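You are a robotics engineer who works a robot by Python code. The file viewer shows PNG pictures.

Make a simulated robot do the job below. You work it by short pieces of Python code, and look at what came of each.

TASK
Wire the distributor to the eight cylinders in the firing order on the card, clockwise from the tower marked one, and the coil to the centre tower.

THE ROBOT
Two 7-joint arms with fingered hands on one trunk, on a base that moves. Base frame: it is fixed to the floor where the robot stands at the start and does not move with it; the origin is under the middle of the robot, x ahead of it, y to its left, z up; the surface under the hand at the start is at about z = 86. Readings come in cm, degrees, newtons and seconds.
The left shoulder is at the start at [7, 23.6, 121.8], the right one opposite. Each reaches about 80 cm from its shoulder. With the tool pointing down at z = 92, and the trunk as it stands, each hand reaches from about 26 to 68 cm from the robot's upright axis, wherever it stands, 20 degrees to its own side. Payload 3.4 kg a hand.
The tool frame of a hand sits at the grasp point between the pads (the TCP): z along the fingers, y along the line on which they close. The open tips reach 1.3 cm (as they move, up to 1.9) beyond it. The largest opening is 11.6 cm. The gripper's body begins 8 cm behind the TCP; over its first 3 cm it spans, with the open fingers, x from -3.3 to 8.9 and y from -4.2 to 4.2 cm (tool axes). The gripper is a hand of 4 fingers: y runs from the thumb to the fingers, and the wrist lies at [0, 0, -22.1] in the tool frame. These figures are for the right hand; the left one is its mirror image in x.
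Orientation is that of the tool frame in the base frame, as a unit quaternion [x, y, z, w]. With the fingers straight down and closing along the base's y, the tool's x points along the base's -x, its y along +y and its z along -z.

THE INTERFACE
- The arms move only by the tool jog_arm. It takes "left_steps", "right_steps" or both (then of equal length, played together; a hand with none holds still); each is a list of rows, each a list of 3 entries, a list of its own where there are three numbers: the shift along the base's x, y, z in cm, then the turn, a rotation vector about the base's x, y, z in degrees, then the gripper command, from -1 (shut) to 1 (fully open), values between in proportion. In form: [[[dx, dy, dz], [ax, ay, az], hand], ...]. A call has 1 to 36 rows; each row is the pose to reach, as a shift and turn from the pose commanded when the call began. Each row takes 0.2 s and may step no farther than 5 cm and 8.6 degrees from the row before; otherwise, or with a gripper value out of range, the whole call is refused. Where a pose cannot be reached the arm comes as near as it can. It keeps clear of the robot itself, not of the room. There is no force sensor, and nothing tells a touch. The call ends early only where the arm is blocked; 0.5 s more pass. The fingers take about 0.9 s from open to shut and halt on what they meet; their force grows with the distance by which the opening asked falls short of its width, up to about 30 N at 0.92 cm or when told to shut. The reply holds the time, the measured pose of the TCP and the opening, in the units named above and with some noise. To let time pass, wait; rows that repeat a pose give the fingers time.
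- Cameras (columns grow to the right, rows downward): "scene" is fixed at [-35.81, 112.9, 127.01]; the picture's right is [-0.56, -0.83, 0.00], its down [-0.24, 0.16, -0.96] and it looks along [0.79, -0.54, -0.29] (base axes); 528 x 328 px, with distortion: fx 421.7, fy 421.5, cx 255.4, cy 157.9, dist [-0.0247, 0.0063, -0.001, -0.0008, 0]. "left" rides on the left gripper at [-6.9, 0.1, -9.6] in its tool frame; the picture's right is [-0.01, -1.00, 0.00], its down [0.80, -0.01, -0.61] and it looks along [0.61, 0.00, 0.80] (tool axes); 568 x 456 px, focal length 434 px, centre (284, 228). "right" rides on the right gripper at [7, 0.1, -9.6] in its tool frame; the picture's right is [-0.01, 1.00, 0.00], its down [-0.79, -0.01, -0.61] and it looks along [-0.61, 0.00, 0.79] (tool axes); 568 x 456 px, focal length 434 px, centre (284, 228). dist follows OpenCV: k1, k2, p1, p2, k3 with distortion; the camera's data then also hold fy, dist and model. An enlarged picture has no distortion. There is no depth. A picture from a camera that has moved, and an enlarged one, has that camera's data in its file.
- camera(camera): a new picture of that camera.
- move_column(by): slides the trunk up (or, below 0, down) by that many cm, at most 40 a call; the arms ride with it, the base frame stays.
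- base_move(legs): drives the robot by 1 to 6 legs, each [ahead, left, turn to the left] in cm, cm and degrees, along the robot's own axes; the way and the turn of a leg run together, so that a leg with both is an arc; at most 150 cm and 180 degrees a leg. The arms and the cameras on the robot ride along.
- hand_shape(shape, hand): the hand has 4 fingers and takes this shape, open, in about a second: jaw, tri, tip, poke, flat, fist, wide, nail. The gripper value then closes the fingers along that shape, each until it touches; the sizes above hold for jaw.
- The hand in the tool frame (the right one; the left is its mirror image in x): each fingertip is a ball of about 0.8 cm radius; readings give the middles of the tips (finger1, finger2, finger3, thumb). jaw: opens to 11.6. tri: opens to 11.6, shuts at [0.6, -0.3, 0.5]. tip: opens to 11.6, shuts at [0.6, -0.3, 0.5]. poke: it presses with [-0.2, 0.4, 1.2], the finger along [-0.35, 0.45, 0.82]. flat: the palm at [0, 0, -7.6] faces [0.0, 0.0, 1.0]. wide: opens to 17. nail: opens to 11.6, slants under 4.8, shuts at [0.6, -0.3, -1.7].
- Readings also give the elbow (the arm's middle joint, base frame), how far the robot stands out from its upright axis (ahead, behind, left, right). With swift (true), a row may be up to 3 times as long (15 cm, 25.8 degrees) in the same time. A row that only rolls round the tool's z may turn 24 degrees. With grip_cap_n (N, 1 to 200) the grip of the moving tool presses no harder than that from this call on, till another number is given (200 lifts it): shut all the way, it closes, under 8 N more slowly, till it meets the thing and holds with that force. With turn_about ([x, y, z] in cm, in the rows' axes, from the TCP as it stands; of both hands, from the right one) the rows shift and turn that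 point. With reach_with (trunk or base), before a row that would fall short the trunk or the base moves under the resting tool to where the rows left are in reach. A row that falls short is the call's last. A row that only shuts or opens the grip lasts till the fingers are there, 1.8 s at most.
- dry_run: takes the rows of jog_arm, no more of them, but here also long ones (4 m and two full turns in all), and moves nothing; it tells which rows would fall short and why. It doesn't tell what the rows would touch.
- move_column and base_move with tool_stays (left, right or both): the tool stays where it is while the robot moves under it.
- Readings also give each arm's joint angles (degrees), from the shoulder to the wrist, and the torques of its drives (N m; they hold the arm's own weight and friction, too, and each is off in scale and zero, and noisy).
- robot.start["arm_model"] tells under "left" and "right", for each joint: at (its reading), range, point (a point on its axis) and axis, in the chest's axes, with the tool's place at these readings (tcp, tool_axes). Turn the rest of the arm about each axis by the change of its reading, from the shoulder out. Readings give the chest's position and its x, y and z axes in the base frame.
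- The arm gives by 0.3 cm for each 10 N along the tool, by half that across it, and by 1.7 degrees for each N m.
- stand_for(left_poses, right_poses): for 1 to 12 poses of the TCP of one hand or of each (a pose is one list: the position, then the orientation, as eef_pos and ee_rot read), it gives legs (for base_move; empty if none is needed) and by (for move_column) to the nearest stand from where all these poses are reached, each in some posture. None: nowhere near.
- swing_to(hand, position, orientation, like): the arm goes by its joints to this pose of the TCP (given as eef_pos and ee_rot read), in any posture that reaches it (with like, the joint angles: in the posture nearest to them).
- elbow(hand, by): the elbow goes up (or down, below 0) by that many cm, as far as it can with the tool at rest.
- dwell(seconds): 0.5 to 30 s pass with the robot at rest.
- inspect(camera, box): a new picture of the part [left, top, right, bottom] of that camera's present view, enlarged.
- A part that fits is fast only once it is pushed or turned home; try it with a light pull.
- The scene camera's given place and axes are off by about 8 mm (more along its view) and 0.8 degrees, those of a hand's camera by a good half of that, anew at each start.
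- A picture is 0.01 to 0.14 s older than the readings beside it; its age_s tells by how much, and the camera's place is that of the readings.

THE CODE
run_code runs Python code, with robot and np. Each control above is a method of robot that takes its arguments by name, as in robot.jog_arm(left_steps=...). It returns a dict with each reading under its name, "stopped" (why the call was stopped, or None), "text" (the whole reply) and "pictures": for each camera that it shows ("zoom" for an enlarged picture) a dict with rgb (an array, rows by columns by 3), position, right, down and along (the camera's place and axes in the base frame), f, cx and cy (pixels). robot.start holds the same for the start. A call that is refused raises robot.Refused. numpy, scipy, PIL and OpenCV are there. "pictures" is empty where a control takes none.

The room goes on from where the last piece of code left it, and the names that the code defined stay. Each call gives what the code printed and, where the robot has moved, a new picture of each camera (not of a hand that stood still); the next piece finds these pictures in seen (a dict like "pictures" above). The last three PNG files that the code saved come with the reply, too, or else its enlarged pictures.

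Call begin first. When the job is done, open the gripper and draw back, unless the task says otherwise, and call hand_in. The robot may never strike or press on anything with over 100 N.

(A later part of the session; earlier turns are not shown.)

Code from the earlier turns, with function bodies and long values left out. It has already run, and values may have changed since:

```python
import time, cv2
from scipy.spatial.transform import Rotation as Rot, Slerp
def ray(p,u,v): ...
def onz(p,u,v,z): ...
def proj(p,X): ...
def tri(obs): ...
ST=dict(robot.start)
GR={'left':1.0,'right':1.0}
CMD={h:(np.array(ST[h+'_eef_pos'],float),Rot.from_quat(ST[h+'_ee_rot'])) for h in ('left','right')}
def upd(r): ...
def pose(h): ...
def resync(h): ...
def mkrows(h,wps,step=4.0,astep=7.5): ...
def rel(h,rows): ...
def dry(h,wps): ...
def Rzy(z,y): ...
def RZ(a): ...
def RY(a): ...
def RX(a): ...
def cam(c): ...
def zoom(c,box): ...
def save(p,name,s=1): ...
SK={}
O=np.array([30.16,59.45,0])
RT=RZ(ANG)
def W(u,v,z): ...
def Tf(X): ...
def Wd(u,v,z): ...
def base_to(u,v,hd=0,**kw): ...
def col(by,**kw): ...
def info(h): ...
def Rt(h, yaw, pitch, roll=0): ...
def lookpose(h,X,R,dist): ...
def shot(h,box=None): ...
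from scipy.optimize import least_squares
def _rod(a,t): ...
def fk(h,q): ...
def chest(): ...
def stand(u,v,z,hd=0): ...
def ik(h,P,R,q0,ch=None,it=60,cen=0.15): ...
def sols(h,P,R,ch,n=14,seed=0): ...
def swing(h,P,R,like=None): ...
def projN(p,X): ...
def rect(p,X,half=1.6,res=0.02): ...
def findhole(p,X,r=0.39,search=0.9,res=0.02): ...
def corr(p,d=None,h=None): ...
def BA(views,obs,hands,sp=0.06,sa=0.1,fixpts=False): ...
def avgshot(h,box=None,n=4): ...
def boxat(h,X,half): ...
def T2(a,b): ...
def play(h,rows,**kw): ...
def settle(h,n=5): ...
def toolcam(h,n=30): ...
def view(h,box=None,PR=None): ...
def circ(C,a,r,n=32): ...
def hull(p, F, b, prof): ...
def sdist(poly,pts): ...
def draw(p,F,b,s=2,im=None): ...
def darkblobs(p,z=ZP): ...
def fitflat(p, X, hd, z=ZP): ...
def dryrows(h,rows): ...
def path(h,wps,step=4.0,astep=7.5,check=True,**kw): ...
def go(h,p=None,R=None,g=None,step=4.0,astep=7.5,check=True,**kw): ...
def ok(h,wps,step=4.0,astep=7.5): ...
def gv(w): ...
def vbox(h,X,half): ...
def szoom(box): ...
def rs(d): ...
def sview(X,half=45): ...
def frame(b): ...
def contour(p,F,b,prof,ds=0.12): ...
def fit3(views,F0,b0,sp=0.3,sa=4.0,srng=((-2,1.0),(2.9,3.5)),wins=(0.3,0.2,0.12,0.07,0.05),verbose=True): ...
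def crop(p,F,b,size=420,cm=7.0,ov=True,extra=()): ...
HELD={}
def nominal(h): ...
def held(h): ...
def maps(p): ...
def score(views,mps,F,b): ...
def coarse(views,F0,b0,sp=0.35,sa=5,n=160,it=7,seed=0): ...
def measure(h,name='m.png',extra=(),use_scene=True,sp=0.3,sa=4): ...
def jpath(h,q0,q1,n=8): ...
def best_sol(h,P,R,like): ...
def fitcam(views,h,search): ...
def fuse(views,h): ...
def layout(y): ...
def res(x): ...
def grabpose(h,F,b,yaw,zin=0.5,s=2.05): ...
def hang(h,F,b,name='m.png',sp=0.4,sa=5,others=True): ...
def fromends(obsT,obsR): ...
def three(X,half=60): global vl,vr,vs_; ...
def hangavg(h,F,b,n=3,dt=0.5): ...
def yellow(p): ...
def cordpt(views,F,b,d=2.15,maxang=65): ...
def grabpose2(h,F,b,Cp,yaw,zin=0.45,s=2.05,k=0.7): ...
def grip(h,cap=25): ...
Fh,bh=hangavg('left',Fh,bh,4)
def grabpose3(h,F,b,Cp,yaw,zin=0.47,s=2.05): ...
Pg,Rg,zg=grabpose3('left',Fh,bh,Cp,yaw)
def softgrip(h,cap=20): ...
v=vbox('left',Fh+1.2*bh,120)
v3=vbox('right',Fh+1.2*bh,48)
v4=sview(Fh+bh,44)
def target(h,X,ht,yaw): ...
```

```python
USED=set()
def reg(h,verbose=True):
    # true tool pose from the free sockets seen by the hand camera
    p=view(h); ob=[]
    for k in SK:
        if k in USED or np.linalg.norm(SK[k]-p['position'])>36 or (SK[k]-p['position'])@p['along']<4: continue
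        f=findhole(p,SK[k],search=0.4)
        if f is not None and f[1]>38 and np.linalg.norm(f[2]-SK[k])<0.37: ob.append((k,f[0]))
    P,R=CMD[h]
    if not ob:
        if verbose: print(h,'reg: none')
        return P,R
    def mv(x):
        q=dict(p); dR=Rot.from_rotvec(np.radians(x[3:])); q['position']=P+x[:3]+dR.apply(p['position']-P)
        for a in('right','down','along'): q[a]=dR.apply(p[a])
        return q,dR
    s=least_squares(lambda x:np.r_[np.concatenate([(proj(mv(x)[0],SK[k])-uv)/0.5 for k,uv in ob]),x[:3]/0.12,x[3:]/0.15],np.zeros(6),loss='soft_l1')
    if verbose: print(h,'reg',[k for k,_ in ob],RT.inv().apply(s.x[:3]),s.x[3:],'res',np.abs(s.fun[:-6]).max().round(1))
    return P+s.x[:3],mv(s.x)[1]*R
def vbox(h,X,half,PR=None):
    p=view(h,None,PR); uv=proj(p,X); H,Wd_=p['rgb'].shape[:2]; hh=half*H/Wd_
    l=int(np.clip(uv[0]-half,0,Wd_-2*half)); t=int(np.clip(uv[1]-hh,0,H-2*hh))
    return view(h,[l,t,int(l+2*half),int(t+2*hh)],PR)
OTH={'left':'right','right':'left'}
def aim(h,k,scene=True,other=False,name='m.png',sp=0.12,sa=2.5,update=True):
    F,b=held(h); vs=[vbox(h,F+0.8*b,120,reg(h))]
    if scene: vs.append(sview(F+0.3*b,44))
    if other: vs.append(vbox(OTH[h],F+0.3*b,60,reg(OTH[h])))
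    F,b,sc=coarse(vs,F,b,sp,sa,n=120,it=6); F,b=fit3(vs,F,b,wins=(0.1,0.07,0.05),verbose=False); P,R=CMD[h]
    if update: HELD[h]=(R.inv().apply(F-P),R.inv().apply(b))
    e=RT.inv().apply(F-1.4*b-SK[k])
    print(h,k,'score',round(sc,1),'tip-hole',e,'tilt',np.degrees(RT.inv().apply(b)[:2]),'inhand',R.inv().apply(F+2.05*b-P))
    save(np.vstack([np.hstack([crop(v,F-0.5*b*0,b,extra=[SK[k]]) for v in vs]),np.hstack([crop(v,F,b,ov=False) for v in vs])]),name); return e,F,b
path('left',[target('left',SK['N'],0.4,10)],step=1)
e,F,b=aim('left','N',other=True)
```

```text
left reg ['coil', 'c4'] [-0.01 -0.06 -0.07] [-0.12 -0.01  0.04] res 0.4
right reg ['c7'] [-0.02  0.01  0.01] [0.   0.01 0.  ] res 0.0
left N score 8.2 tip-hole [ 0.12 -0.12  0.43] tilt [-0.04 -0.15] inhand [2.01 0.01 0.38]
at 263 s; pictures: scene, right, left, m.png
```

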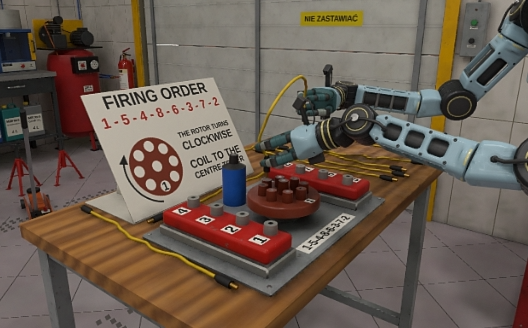

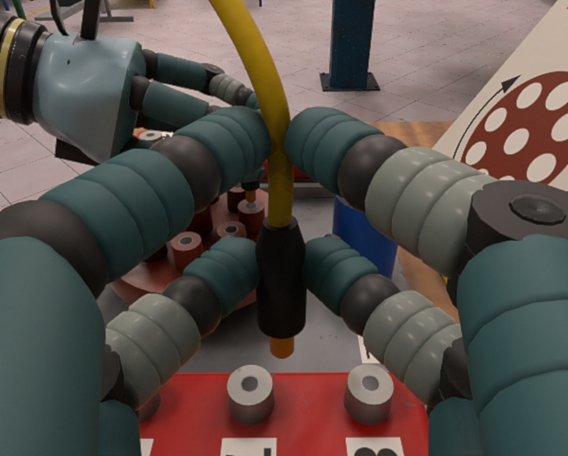

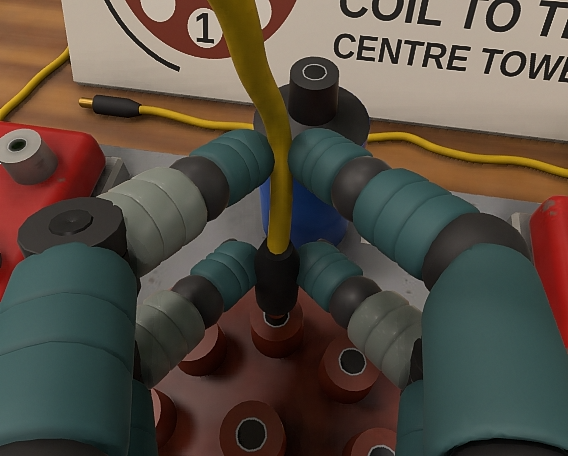

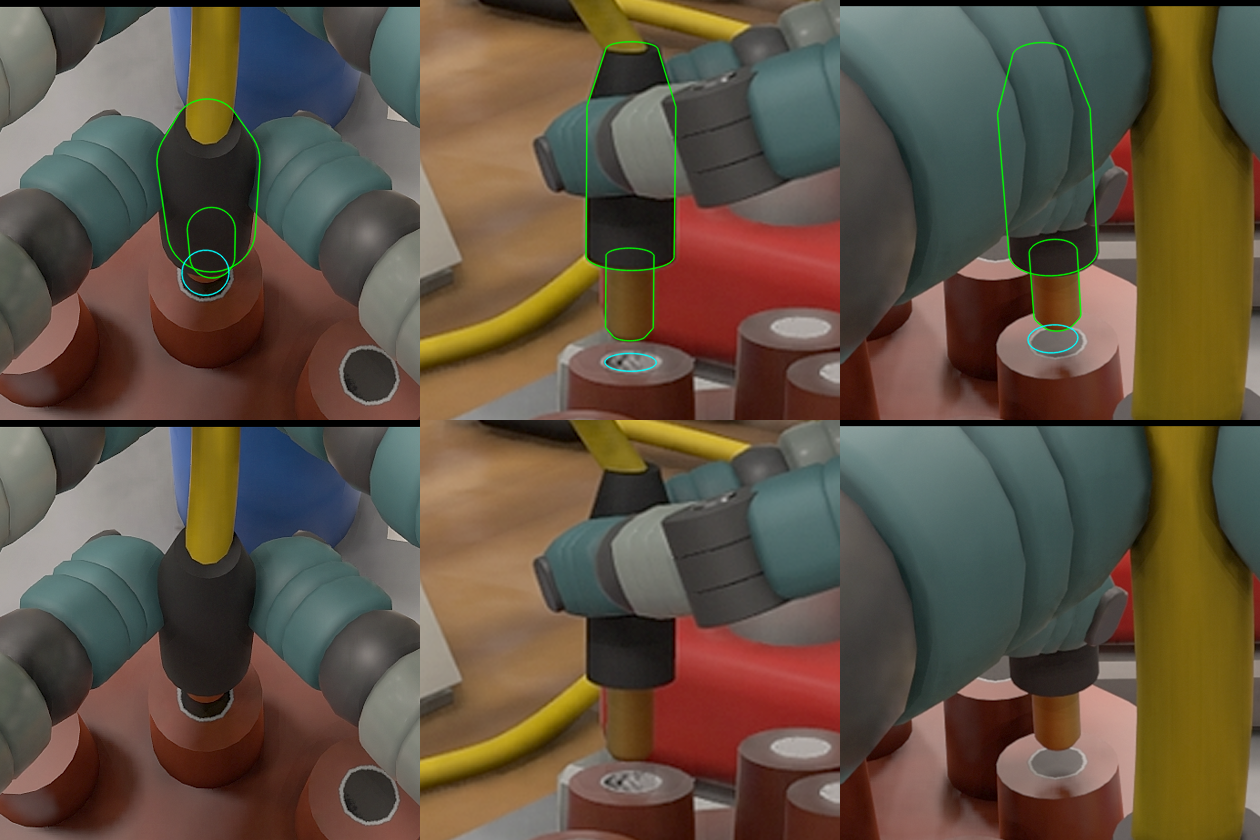

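```python
P0,R0=CMD['left']; ims=[]
for dz in (0.5,1.0,1.5,1.85):
    go('left',P0-[0,0,dz],R0,step=0.25,check=False); print(dz,RT.inv().apply(pose('left')[0]-CMD['left'][0]),ST['left_joint torques'])
    ims.append(crop(sview(SK['N']+[0,0,1],44),SK['N'],np.array([0,0,1.]),ov=False))
save(np.hstack(ims),'m.png')
```

```text
0.5 [0.1  0.02 0.1 ] [10.86, -0.7, 3.32, 5.64, -0.28, 0.79, -0.03]
1.0 [-0.04 -0.2  -0.  ] [9.4, -0.45, 2.2, 4.37, 0.03, 0.27, -0.04]
1.5 [-0.05  0.02  0.2 ] [7.7, 0.31, 2.33, 3.51, 0.01, -0.12, 0.02]
1.85 [-0.13 -0.17  0.32] [4.64, 0.1, 1.13, 1.55, 0.31, -0.63, -0.01]
at 266 s; pictures: scene, right, left, m.png
```

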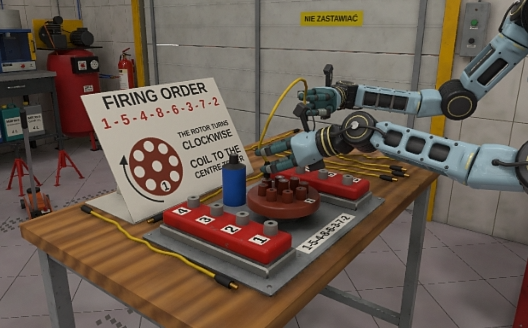

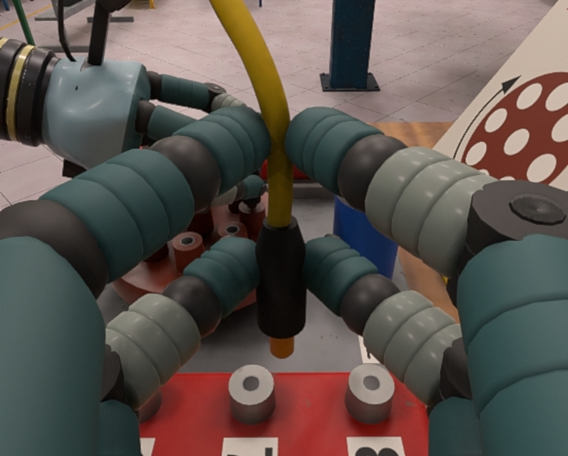

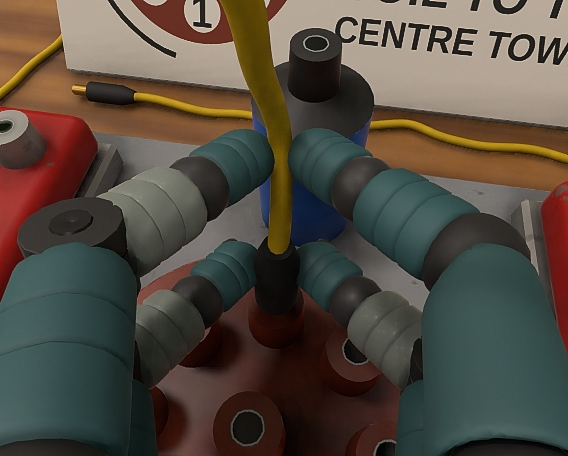

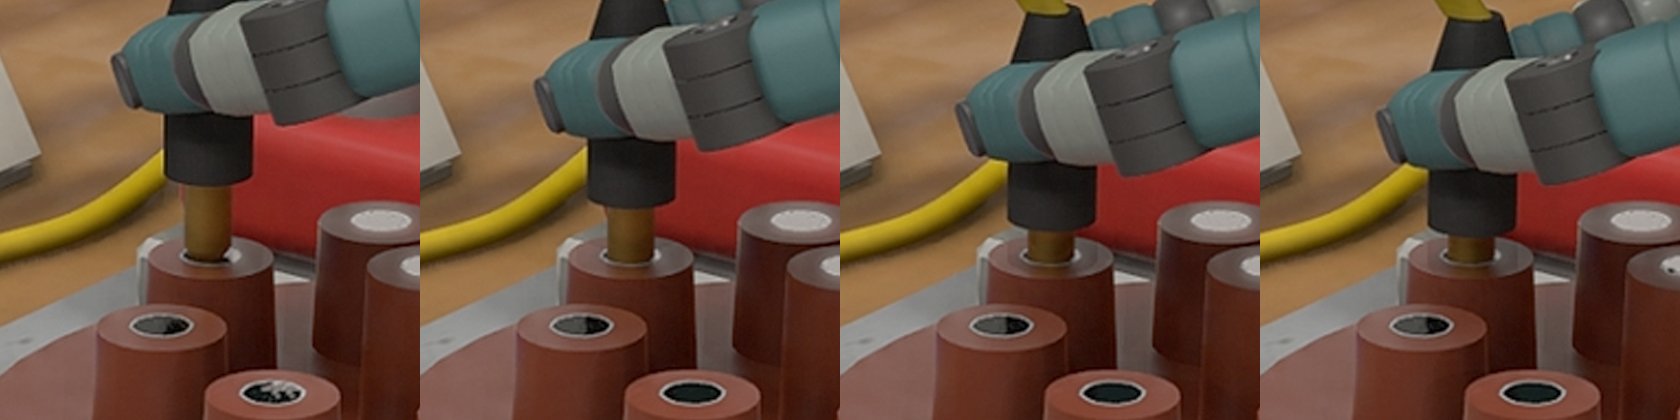

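```python
go('left',g=-1,grip_cap_n=30); ims=[]
for dz in (2.05,2.25,2.45,2.65):
    go('left',P0-[0,0,dz],R0,step=0.25,check=False); print(dz,RT.inv().apply(pose('left')[0]-CMD['left'][0]),ST['left_joint torques'])
    ims.append(crop(sview(SK['N']+[0,0,1],44),SK['N'],np.array([0,0,1.]),ov=False))
    if ST['left_joint torques'][0]<-3: break
save(np.hstack(ims),'m.png')
```

```text
! left err [-0.14 -0.06  0.62] 0.2
2.05 [-0.14 -0.06  0.62] [4.27, 0.45, 0.81, 0.66, 0.27, -1.11, -0.05]
! left err [-0.12 -0.13  0.71] 0.2
2.25 [-0.12 -0.13  0.71] [2.81, 0.97, 0.27, -0.86, 0.56, -1.71, 0.01]
! left err [-0.02 -0.16  0.6 ] 0.1
2.45 [-0.02 -0.16  0.6 ] [3.05, 0.25, 0.61, 0.19, 0.46, -1.3, 0.03]
! left err [-0.06 -0.01  0.61] 0.1
2.65 [-0.06 -0.01  0.61] [2.01, 0.27, 0.09, -0.53, 0.49, -1.43, -0.02]
at 269 s; pictures: scene, left, m.png
```

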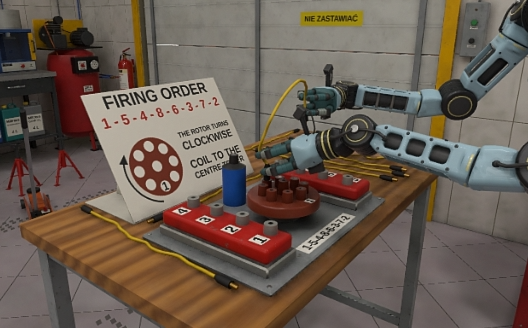

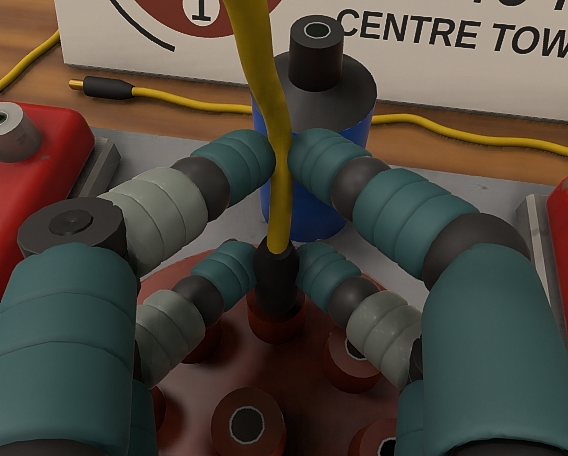

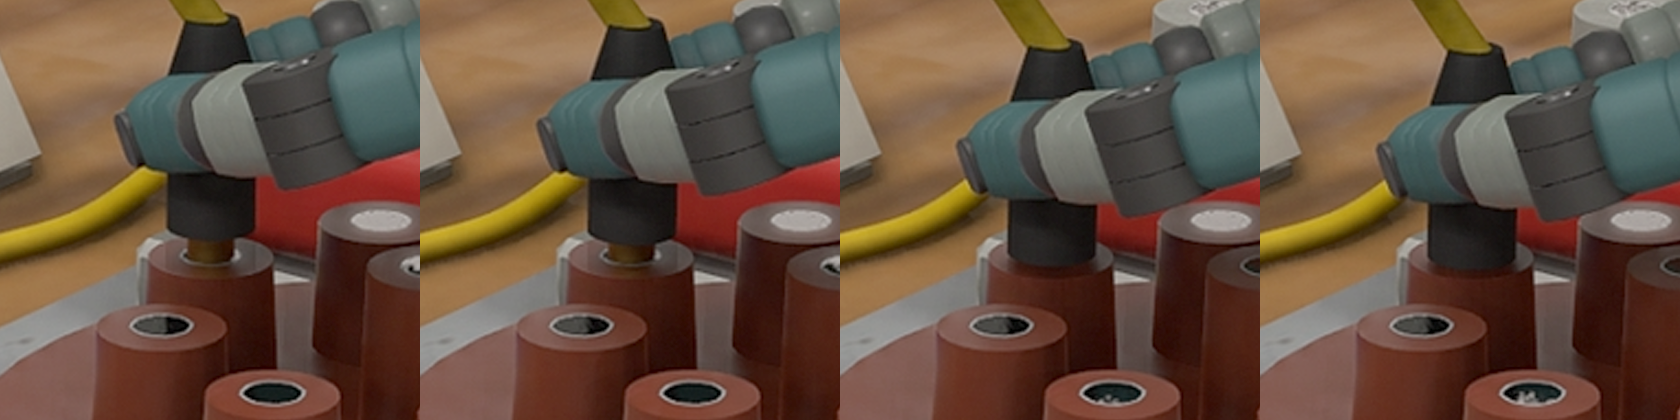

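```python
ims=[]
for dz in (2.0,1.65):
    go('left',P0-[0,0,dz],R0,step=0.25,check=False); print(dz,RT.inv().apply(pose('left')[0]-CMD['left'][0]),ST['left_joint torques'])
    ims.append(crop(sview(SK['N']+[0,0,1],44),SK['N'],np.array([0,0,1.]),ov=False))
go('left',P0-[0,0,1.9],R0,check=False)
go('left',g=gv(2.4)); 
go('left',CMD['left'][0]-R0.apply([0,0,5]),R0,step=1.5)
ims.append(crop(sview(SK['N']+[0,0,1],44),SK['N'],np.array([0,0,1.]),ov=True))
save(np.hstack(ims),'m.png'); USED.add('N')
```

```text
2.0 [-0.02  0.01  0.01] [8.58, 0.28, 2.23, 4.44, 0.11, 0.24, -0.04]
1.65 [-0.01 -0.02 -0.31] [14.49, -1.47, 4.97, 9.21, -0.68, 1.92, -0.04]
at 273 s; pictures: scene, right, left, m.png
```

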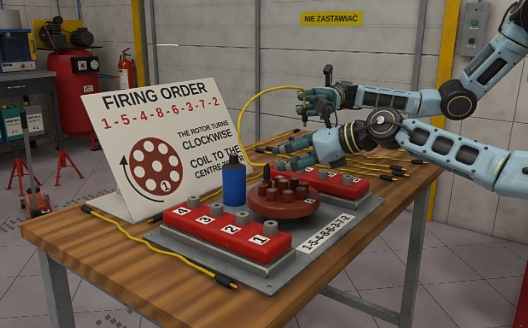

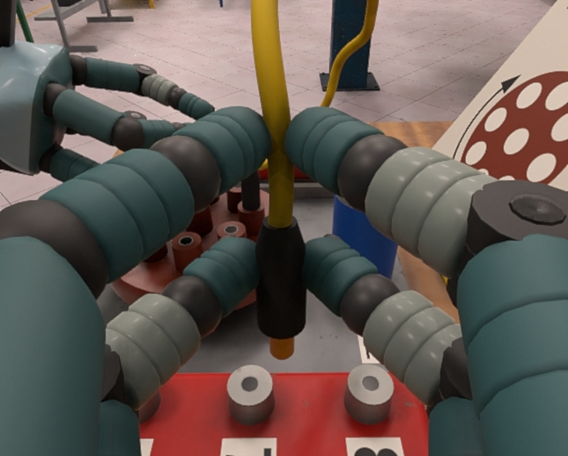

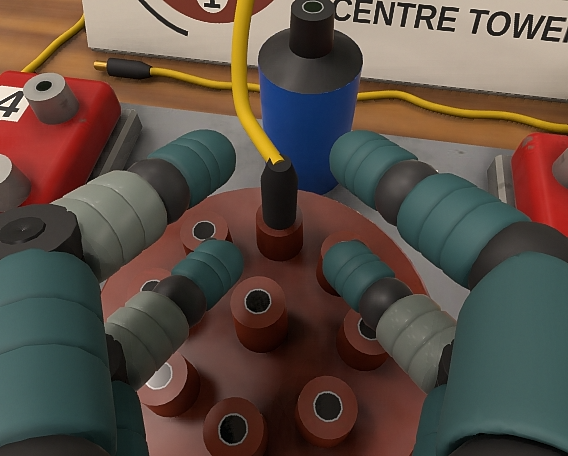

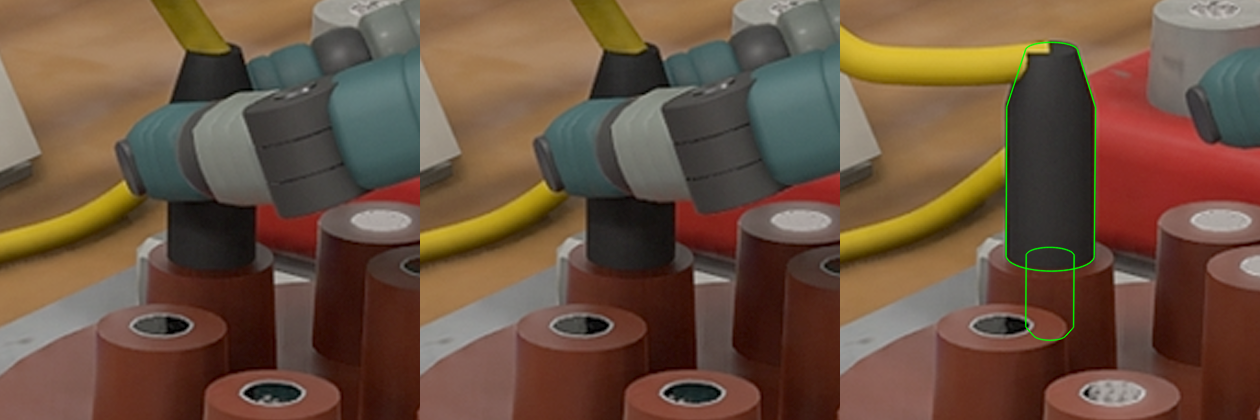

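```python
path('left',[(W(-8,-3,106),Rt('left',0,75)),(W(-14,-13,104),Rt('left',0,85),1)],step=3); info('left')
path('right',[target('right',SK['c6'],2.5,90)],step=2); info('right')
def holeshift(p,k,search=0.35):
    f=findhole(p,SK[k],search=search)
    if f is None: return p,None
    q=dict(p); d=f[0]-proj(p,SK[k]); q['cx']=p['cx']+d[0]; q['cy']=p['cy']+d[1]; return q,(round(f[1]),RT.inv().apply(f[2]-SK[k])[:2])
e,F,b=aim('right','c6',other=True,sp=0.2)
```

```text
left tcp [-14.07 -13.03 103.89] x [-0.09  0.   -1.  ] z [ 1.    0.   -0.09] open 11.45 J [-27.2, 20.2, -23.4, 128.7, -24.8, -12.5, 120.5] elb [-66.83  -9.99 105.71] chest z 130.08
right tcp [ -0.49 -15.89 101.82] x [-0.   -0.08  1.  ] z [-0.    1.    0.08] open 0.36 J [13.8, 4.1, -10.4, 74.5, 103.4, -57.2, -6.1] elb [-26.04 -54.25 104.46] chest z 130.13
right reg ['SE', 'coil', 'c6'] [-0.08 -0.04 -0.04] [-0.01  0.06  0.17] res 0.6
left reg ['C', 'NE', 'E', 'SE', 'S', 'c6', 'c5'] [-0.04  0.   -0.03] [-0.08 -0.01  0.11] res 0.3
right c6 score 9.0 tip-hole [-0.07 -0.07  2.45] tilt [-0.25  1.41] inhand [-1.94 -0.29  0.34]
at 277 s; pictures: scene, right, left, m.png
```

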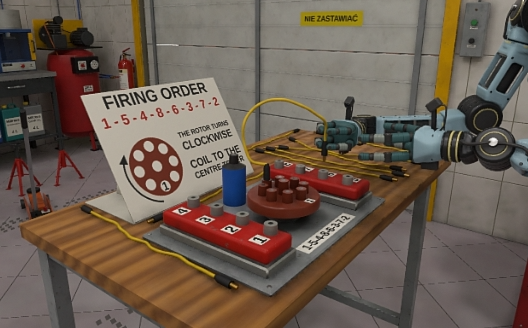

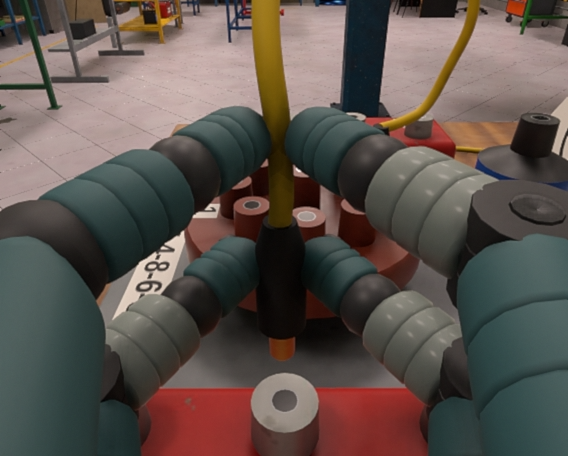

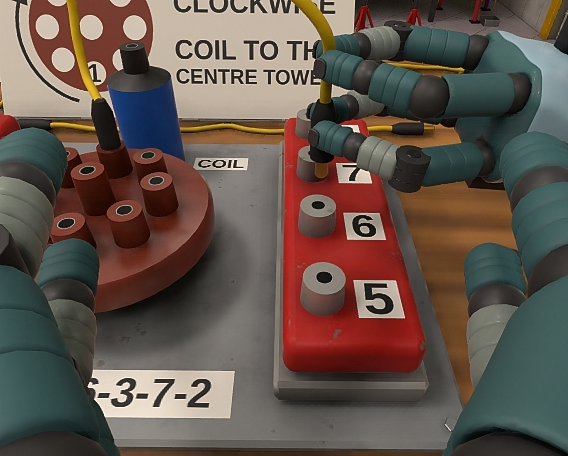

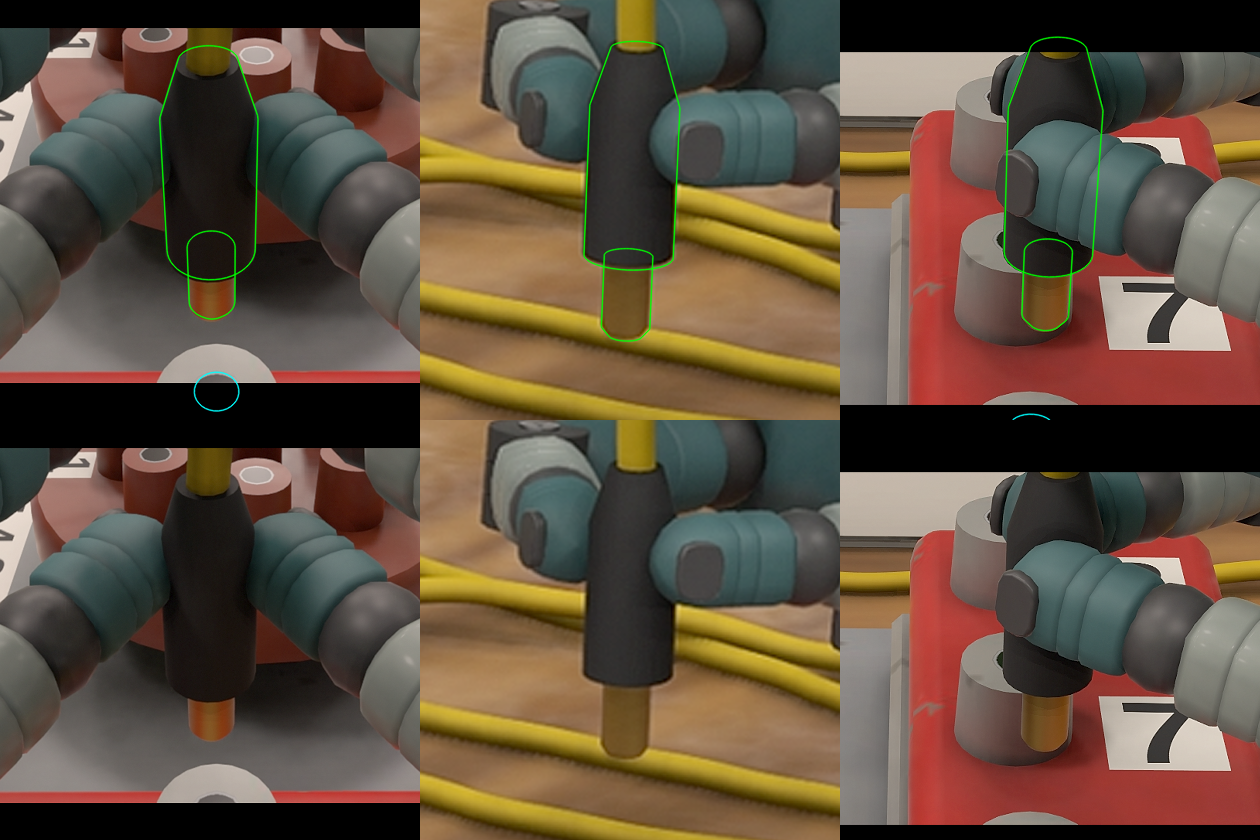

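```python
path('right',[target('right',SK['c6'],0.35,90)],step=1)
e,F,b=aim('right','c6',other=True)
```

```text
right reg ['c6'] [-0.02  0.08  0.07] [ 0.01  0.01 -0.  ] res 0.1
left reg ['C', 'NE', 'E', 'SE', 'S', 'c7', 'c6', 'c5'] [-0.06  0.01 -0.01] [-0.12  0.    0.06] res 1.8
right c6 score 9.3 tip-hole [ 0.03 -0.01  0.5 ] tilt [ 0.3  -0.42] inhand [-1.78 -0.25  0.33]
at 278 s; pictures: scene, right, m.png
```

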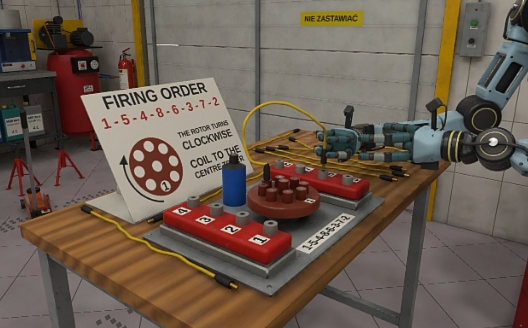

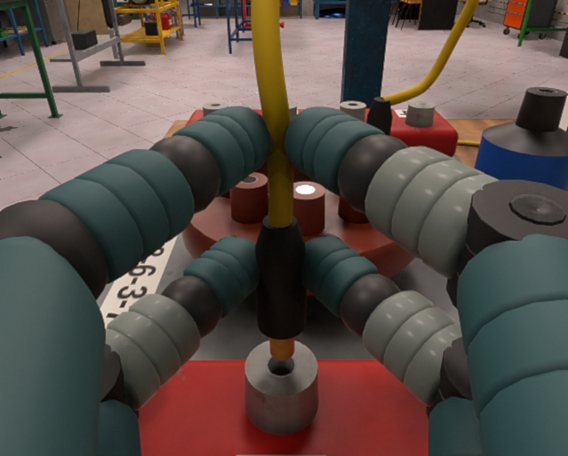

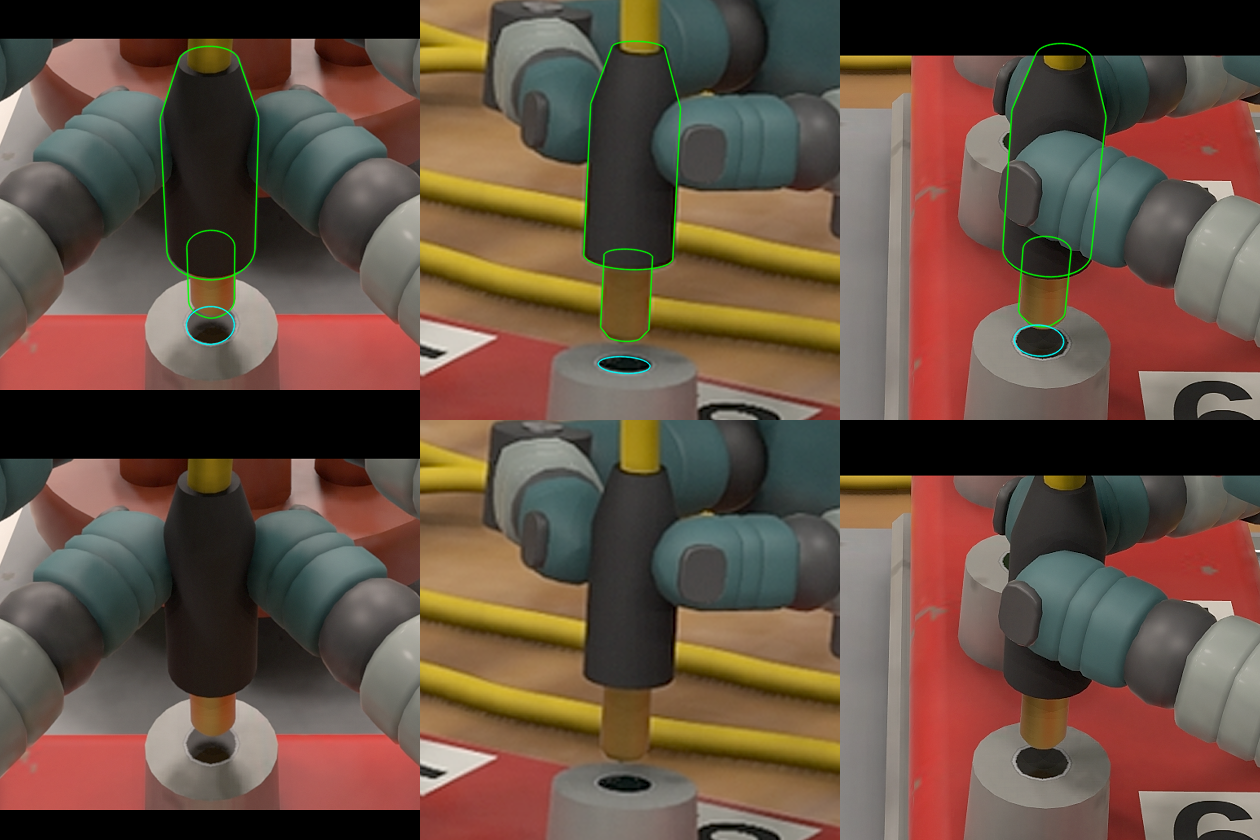

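```python
def force(h,t0):
    q=ST[h+'_joint angles']; p,Rm,pts,axs=fk(h,q); J=np.cross(axs,p-pts)/100
    c,A=chest(); d=np.array(ST[h+'_joint torques'])-t0; w=np.array([.6,.6,.8,.8,2,2,2])
    f=np.linalg.solve((J*w[:,None]).T@(J*w[:,None])+0.002*np.eye(3),(J*w[:,None]).T@(d*w)); return RT.inv().apply(-A@f)
UP=np.array([0,0,1.])
def look(h,k,src):
    X=SK[k]
    if src=='scene': return crop(sview(X+[0,0,1],44),X,UP,ov=False,size=320)
    return crop(vbox(src,X+[0,0,1],120 if src==h else 60),X,UP,ov=False,size=320)
INS={}
def push(h,k,e,src=('scene',),depths=(0.6,1.4,1.8,2.05,2.25)):
    P0,R0=CMD[h]; P0=P0-RT.apply(e); INS[h]=(P0,R0); ims=[]
    go(h,P0+[0,0,max(0.15,e[2]-0.1)],R0,check=False,grip_cap_n=30); t0=np.array(ST[h+'_joint torques'])
    for dz in depths:
        path(h,[(P0-[0,0,dz],R0)],step=0.25,check=False); er=RT.inv().apply(pose(h)[0]-CMD[h][0]); f=force(h,t0); print(dz,er,f.round(1))
        ims.append(np.vstack([look(h,k,s_) for s_ in src]))
        if (dz<0.7 and f[2]>8) or f[2]>26: print('too much load'); break
    save(np.hstack(ims),'m.png')
def finish(h,k,src=('scene',),back=5,w=2.4,relax=None):
    P0,R0=INS[h]; ims=[]
    er=pose(h)[0][2]-CMD[h][0][2]; z0=CMD[h][0][2]+(0.62 if relax is None else relax)
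    go(h,[P0[0],P0[1],z0],R0,step=0.3,check=False); t0=np.array(ST[h+'_joint torques'])
    go(h,[P0[0],P0[1],z0+0.3],R0,step=0.3,check=False); print('pull',RT.inv().apply(pose(h)[0]-CMD[h][0]),force(h,t0).round(1))
    ims.append(np.vstack([look(h,k,s_) for s_ in src]))
    go(h,[P0[0],P0[1],z0+0.05],R0,check=False); go(h,g=gv(w))
    go(h,CMD[h][0]-R0.apply([0,0,back]),R0,step=1.5); USED.add(k)
    ims.append(np.vstack([look(h,k,s_) for s_ in src])); save(np.hstack(ims),'f.png')
def play(h,rows,**kw):
    r=None
    while rows:
        ch,rows=rows[:36],rows[36:]
        r=upd(robot.jog_arm(**{h+'_steps':rel(h,ch)},**kw))
        GR[h]=ch[-1][2]
        p,R=pose(h)
        e=np.linalg.norm(p-ch[-1][0]); ea=np.degrees((R*ch[-1][1].inv()).magnitude())
        if r.get('stopped') or 'short' in r['text']:
            print('!!',h,'err',round(e,2),round(ea,1),[l for l in r['text'].split('\n') if 'short' in l or 'block' in l]); resync(h); raise RuntimeError('move ended early')
        CMD[h]=(ch[-1][0],ch[-1][1])
        if e>0.95 or ea>2: print('!',h,'err',RT.inv().apply(p-ch[-1][0]),round(ea,1))
    return r
push('right','c6',np.array([0,0,0.48]))
```

```text
0.6 [-0.12  0.07  0.23] [0.4 0.7 4.2]
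1.4 [-0.1   0.08  0.47] [ 1.3  0.7 11.5]
1.8 [-0.01  0.04  0.78] [ 2.   0.2 16.7]
2.05 [-0.09  0.02  0.58] [ 1.6  0.3 14.5]
2.25 [-0.09  0.02  0.76] [ 3.3  0.9 18.9]
at 283 s; pictures: scene, right, m.png
```

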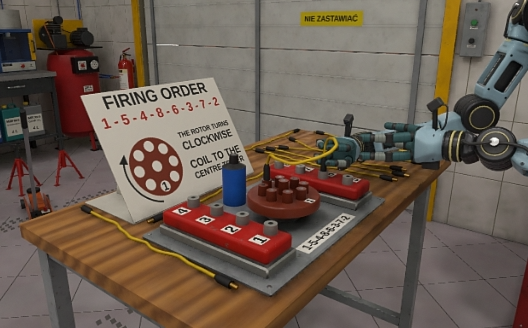

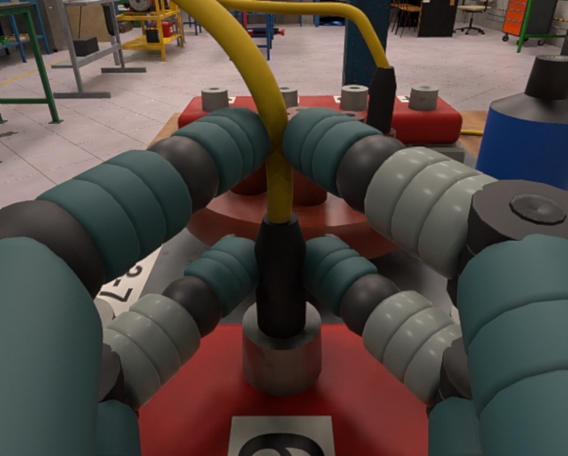

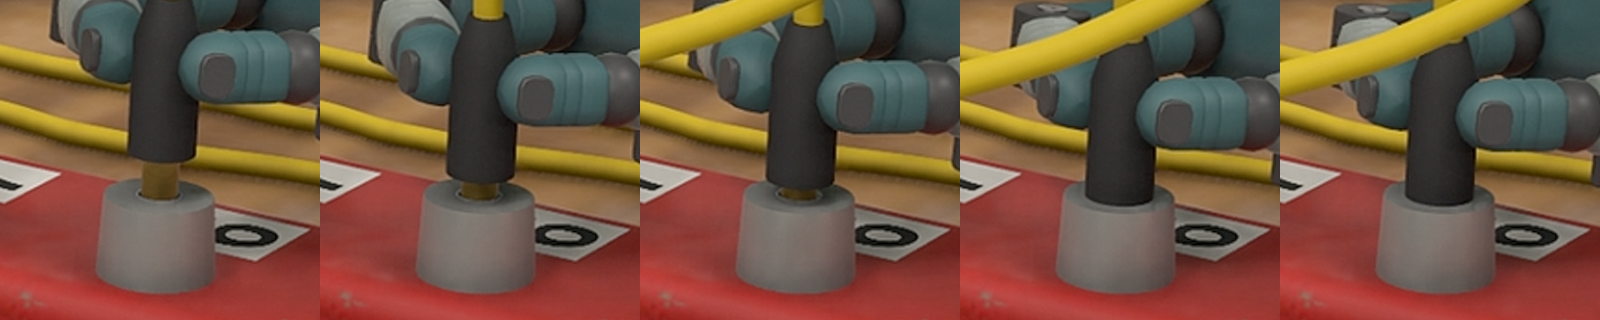

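```python
finish('right','c6',relax=0.72)
go('right',W(0,-27,108),Rt('right',90,75),g=1)
save(sview(W(0,-5,98),80),'s.png',1.6)
```

```text
pull [-0.05 -0.06 -0.2 ] [-0.7  0.3 -5.6]
at 289 s; pictures: scene, right, f.png, s.png
```

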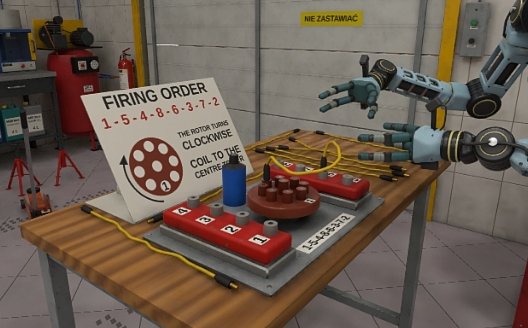

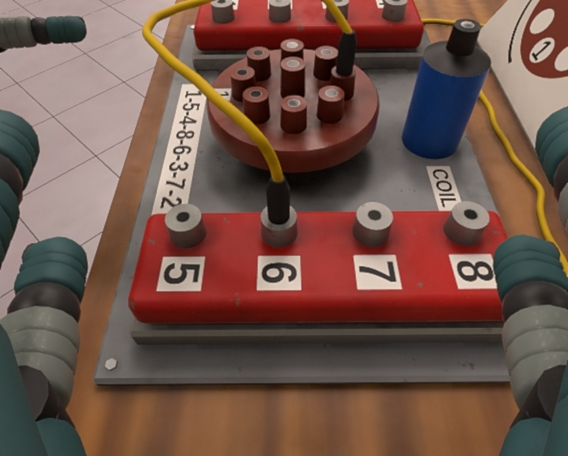

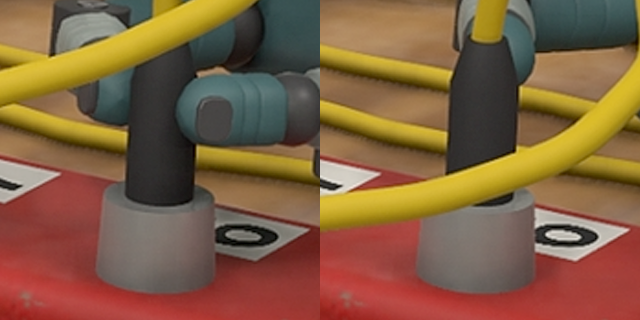

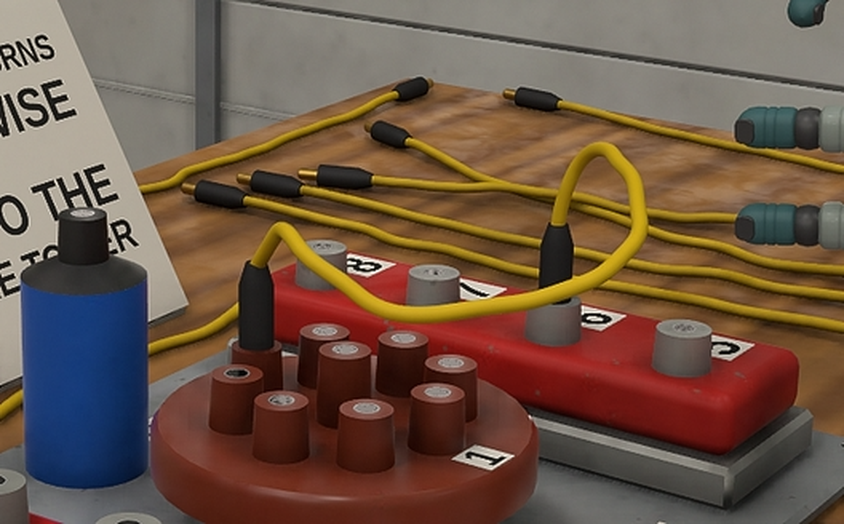

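```python
def carve(views,box=((-18,26),(-26,26),(92,122)),res=0.4,need=None,name='c.png'):
    g=[np.arange(a,b,res) for a,b in box]; G=np.stack(np.meshgrid(*g,indexing='ij'),-1).reshape(-1,3); X=O+RT.apply(G); cnt=np.zeros(len(G),int)
    for p in views:
        m=cv2.dilate(yellow(p).astype(np.uint8),np.ones((3,3),np.uint8)); H,Wd_=m.shape
        uv=np.round(projN(p,X)).astype(int); ins=((X-p['position'])@p['along']>3)&(uv[:,0]>=0)&(uv[:,0]<Wd_)&(uv[:,1]>=0)&(uv[:,1]<H)
        cnt[ins]+=m[uv[ins,1],uv[ins,0]]
    Q=G[cnt>=(need or len(views))]
    s=14; im=np.full((int(46*s),int(56*s),3),245,np.uint8); px=lambda u,v:(int((28-v)*s),int((27-u)*s))
    for a in range(-25,26,5):
        cv2.line(im,px(-19,a),px(27,a),(215,215,215)); cv2.putText(im,str(a),px(-18.5,a+1),0,0.4,(0,0,0))
    for a in range(-15,26,5): cv2.line(im,px(a,-28),px(a,28),(215,215,215)); cv2.putText(im,str(a),px(a,28),0,0.4,(0,0,0))
    for k in SK:
        t=Tf(SK[k]); cv2.circle(im,px(*t[:2]),int(1.0*s),(0,0,0),-1 if k in USED else 1); cv2.putText(im,k,px(t[0]-1.9,t[1]+.8),0,0.35,(0,0,0))
    cm=cv2.applyColorMap(np.arange(256,dtype=np.uint8)[:,None],cv2.COLORMAP_JET)[:,0,::-1]
    for q in Q[np.argsort(Q[:,2])]: cv2.circle(im,px(q[0],q[1]),3,tuple(int(c) for c in cm[int(np.clip((q[2]-92)/24*255,0,255))]),-1)
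    for i,z in enumerate(range(92,117,4)): cv2.putText(im,str(z),(40+40*i,15),0,0.5,tuple(int(c) for c in cm[int((z-92)/24*255)]),2)
    save(im,name); return Q
go('left',W(-18,-3,108),Rt('left',0,85))
Q=carve([sview(W(2,-3,102),100),view('left'),view('right')],need=3)
```

```text
at 291 s; pictures: scene, left, c.png
```

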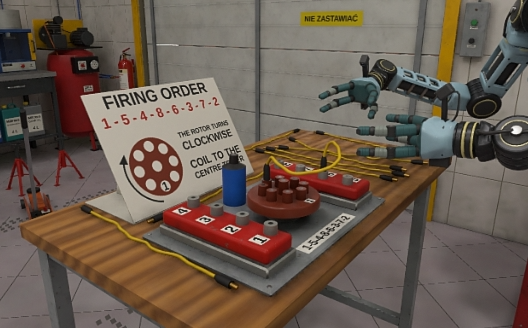

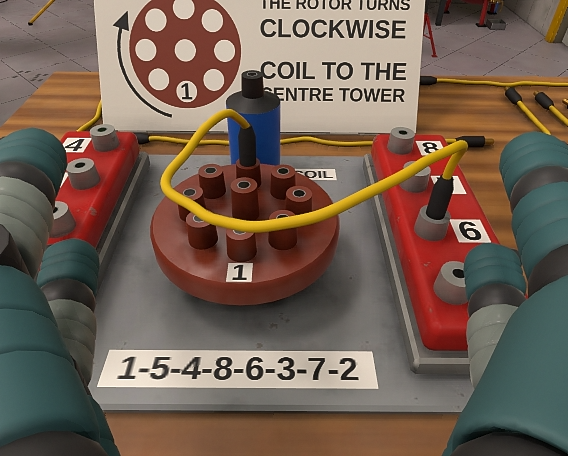

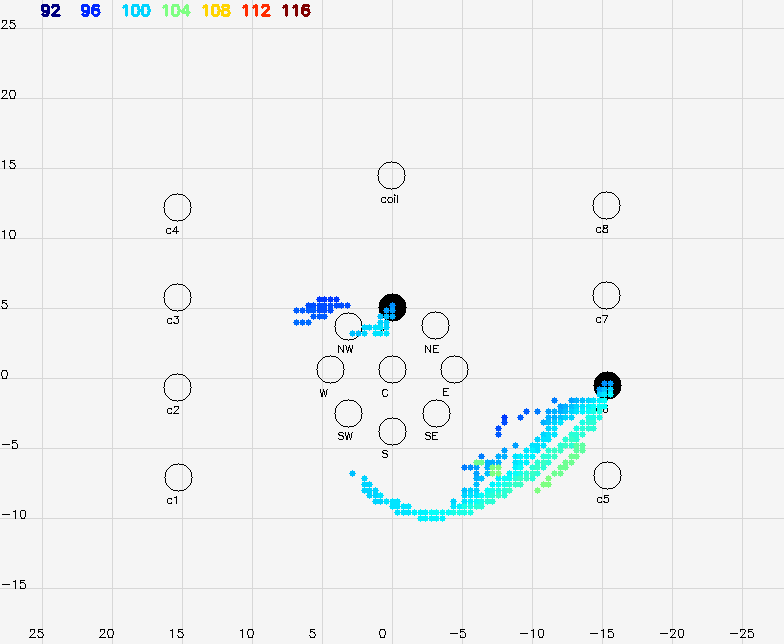

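```python
go('right',W(2,-36,110),Rt('right',90,75))
for roll in (90,-90):
    R=Rt('left',0,45,roll); z=R.apply([0,0,1.]); A=W(-9.6,-2.8,101.2)
    wps=[(A-z*6,R),(A+z*2.5,R),(W(-4,-4,106.4),R),(W(3,-6.5,109.5),R),(W(11,-9,107),R),(W(16,-11,102),R)]
    print(roll,RT.inv().apply(R.apply([-1,0,0])),ok('left',wps,step=5,astep=8.5))
```

```text
90 [0. 1. 0.] (False, "left hand would fall short: row 22 (row 22: the arm would meet the robot's body; short by 3.7 cm and 0.0 degrees; another posture of the arm reaches the last pose; with reach_with the robot looks for a place from which the rows are in reach)")
-90 [ 0. -1.  0.] (True, 'every row is in reach')
at 292 s; pictures: scene, right
```

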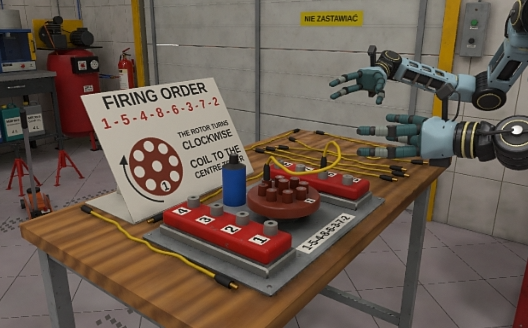

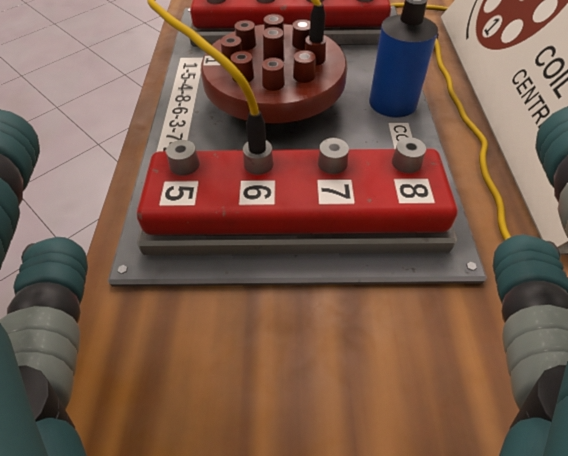

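```python
R=Rt('left',0,45,-90); z=R.apply([0,0,1.]); A=W(-9.6,-2.8,101.2)
path('left',[(A-z*6,R,gv(4.5)),(A+z*2.5,R)],step=3)
go('left',g=gv(0.3),grip_cap_n=6)
a=view('left')
path('left',[(W(-4,-4,106.4),R),(W(3,-6.5,109.5),R)],step=1.5); info('left')
save(np.hstack([a['rgb'],view('left')['rgb']]),'l.png'); save(sview(W(2,-5,104),100),'s.png',1.4)
```

```text
left tcp [  2.95  -6.55 109.54] x [-0.  1. -0.] z [ 0.71 -0.   -0.71] open 0.2 J [56.1, 30.4, -56.1, 97.5, 39.8, -67.3, 30.9] elb [-39.66   5.7  117.8 ] chest z 130.41
at 301 s; pictures: scene, left, l.png, s.png
```

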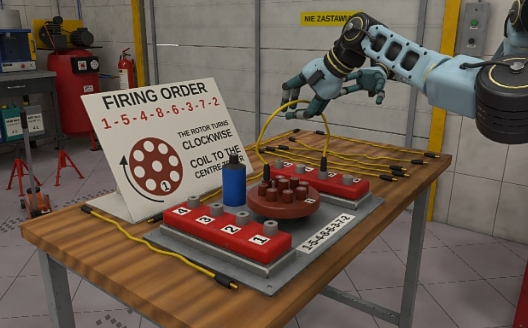

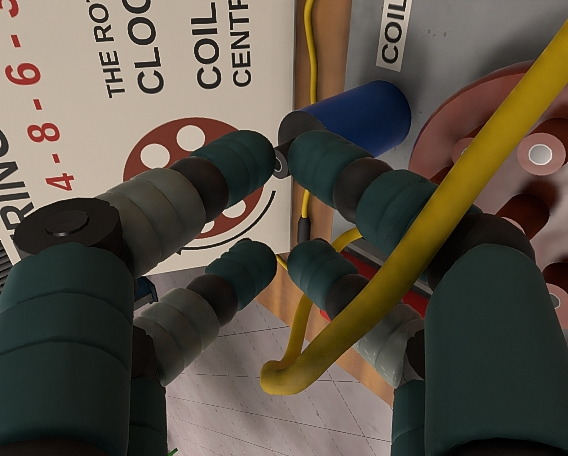

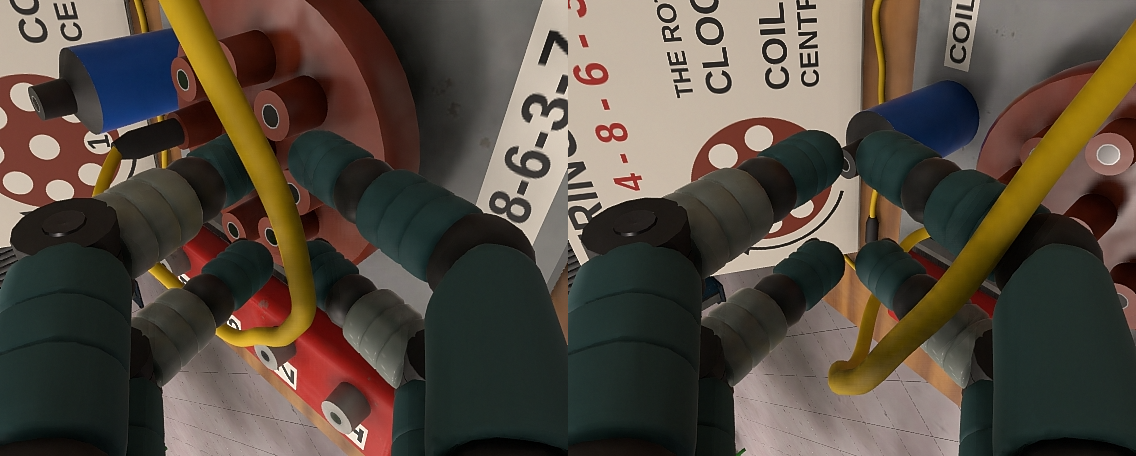

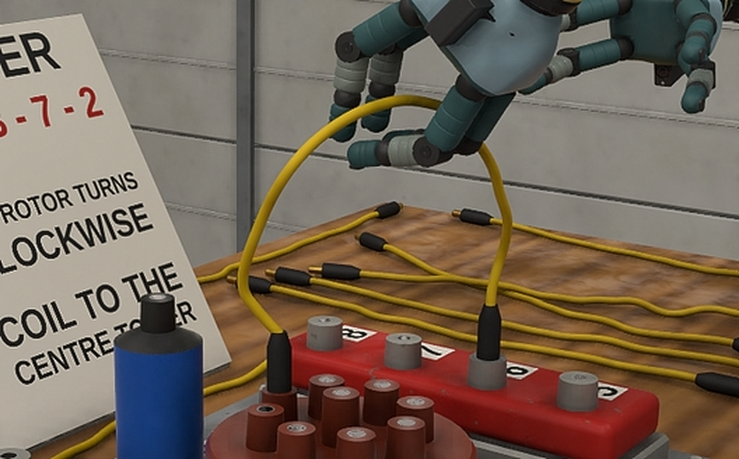

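```python
path('left',[(W(11,-11,107),R),(W(17,-15,102),R)],step=1.5); info('left')
a=sview(W(8,-5,102),100)
go('left',g=gv(4.5)); path('left',[(W(11,-15,110),R),(W(3,-15,119),R)],step=2)
upd(robot.dwell(seconds=1))
save(np.hstack([a['rgb'],sview(W(8,-5,102),100)['rgb']]),'s.png',1.4)
```

```text
left tcp [ 17.01 -15.12 102.04] x [ 0.  1. -0.] z [ 0.71 -0.   -0.71] open 0.43 J [66.8, -9.5, -61.6, 34.0, 37.1, -43.9, 20.1] elb [-28.91  -9.99 120.88] chest z 130.22
at 311 s; pictures: scene, left, s.png
```

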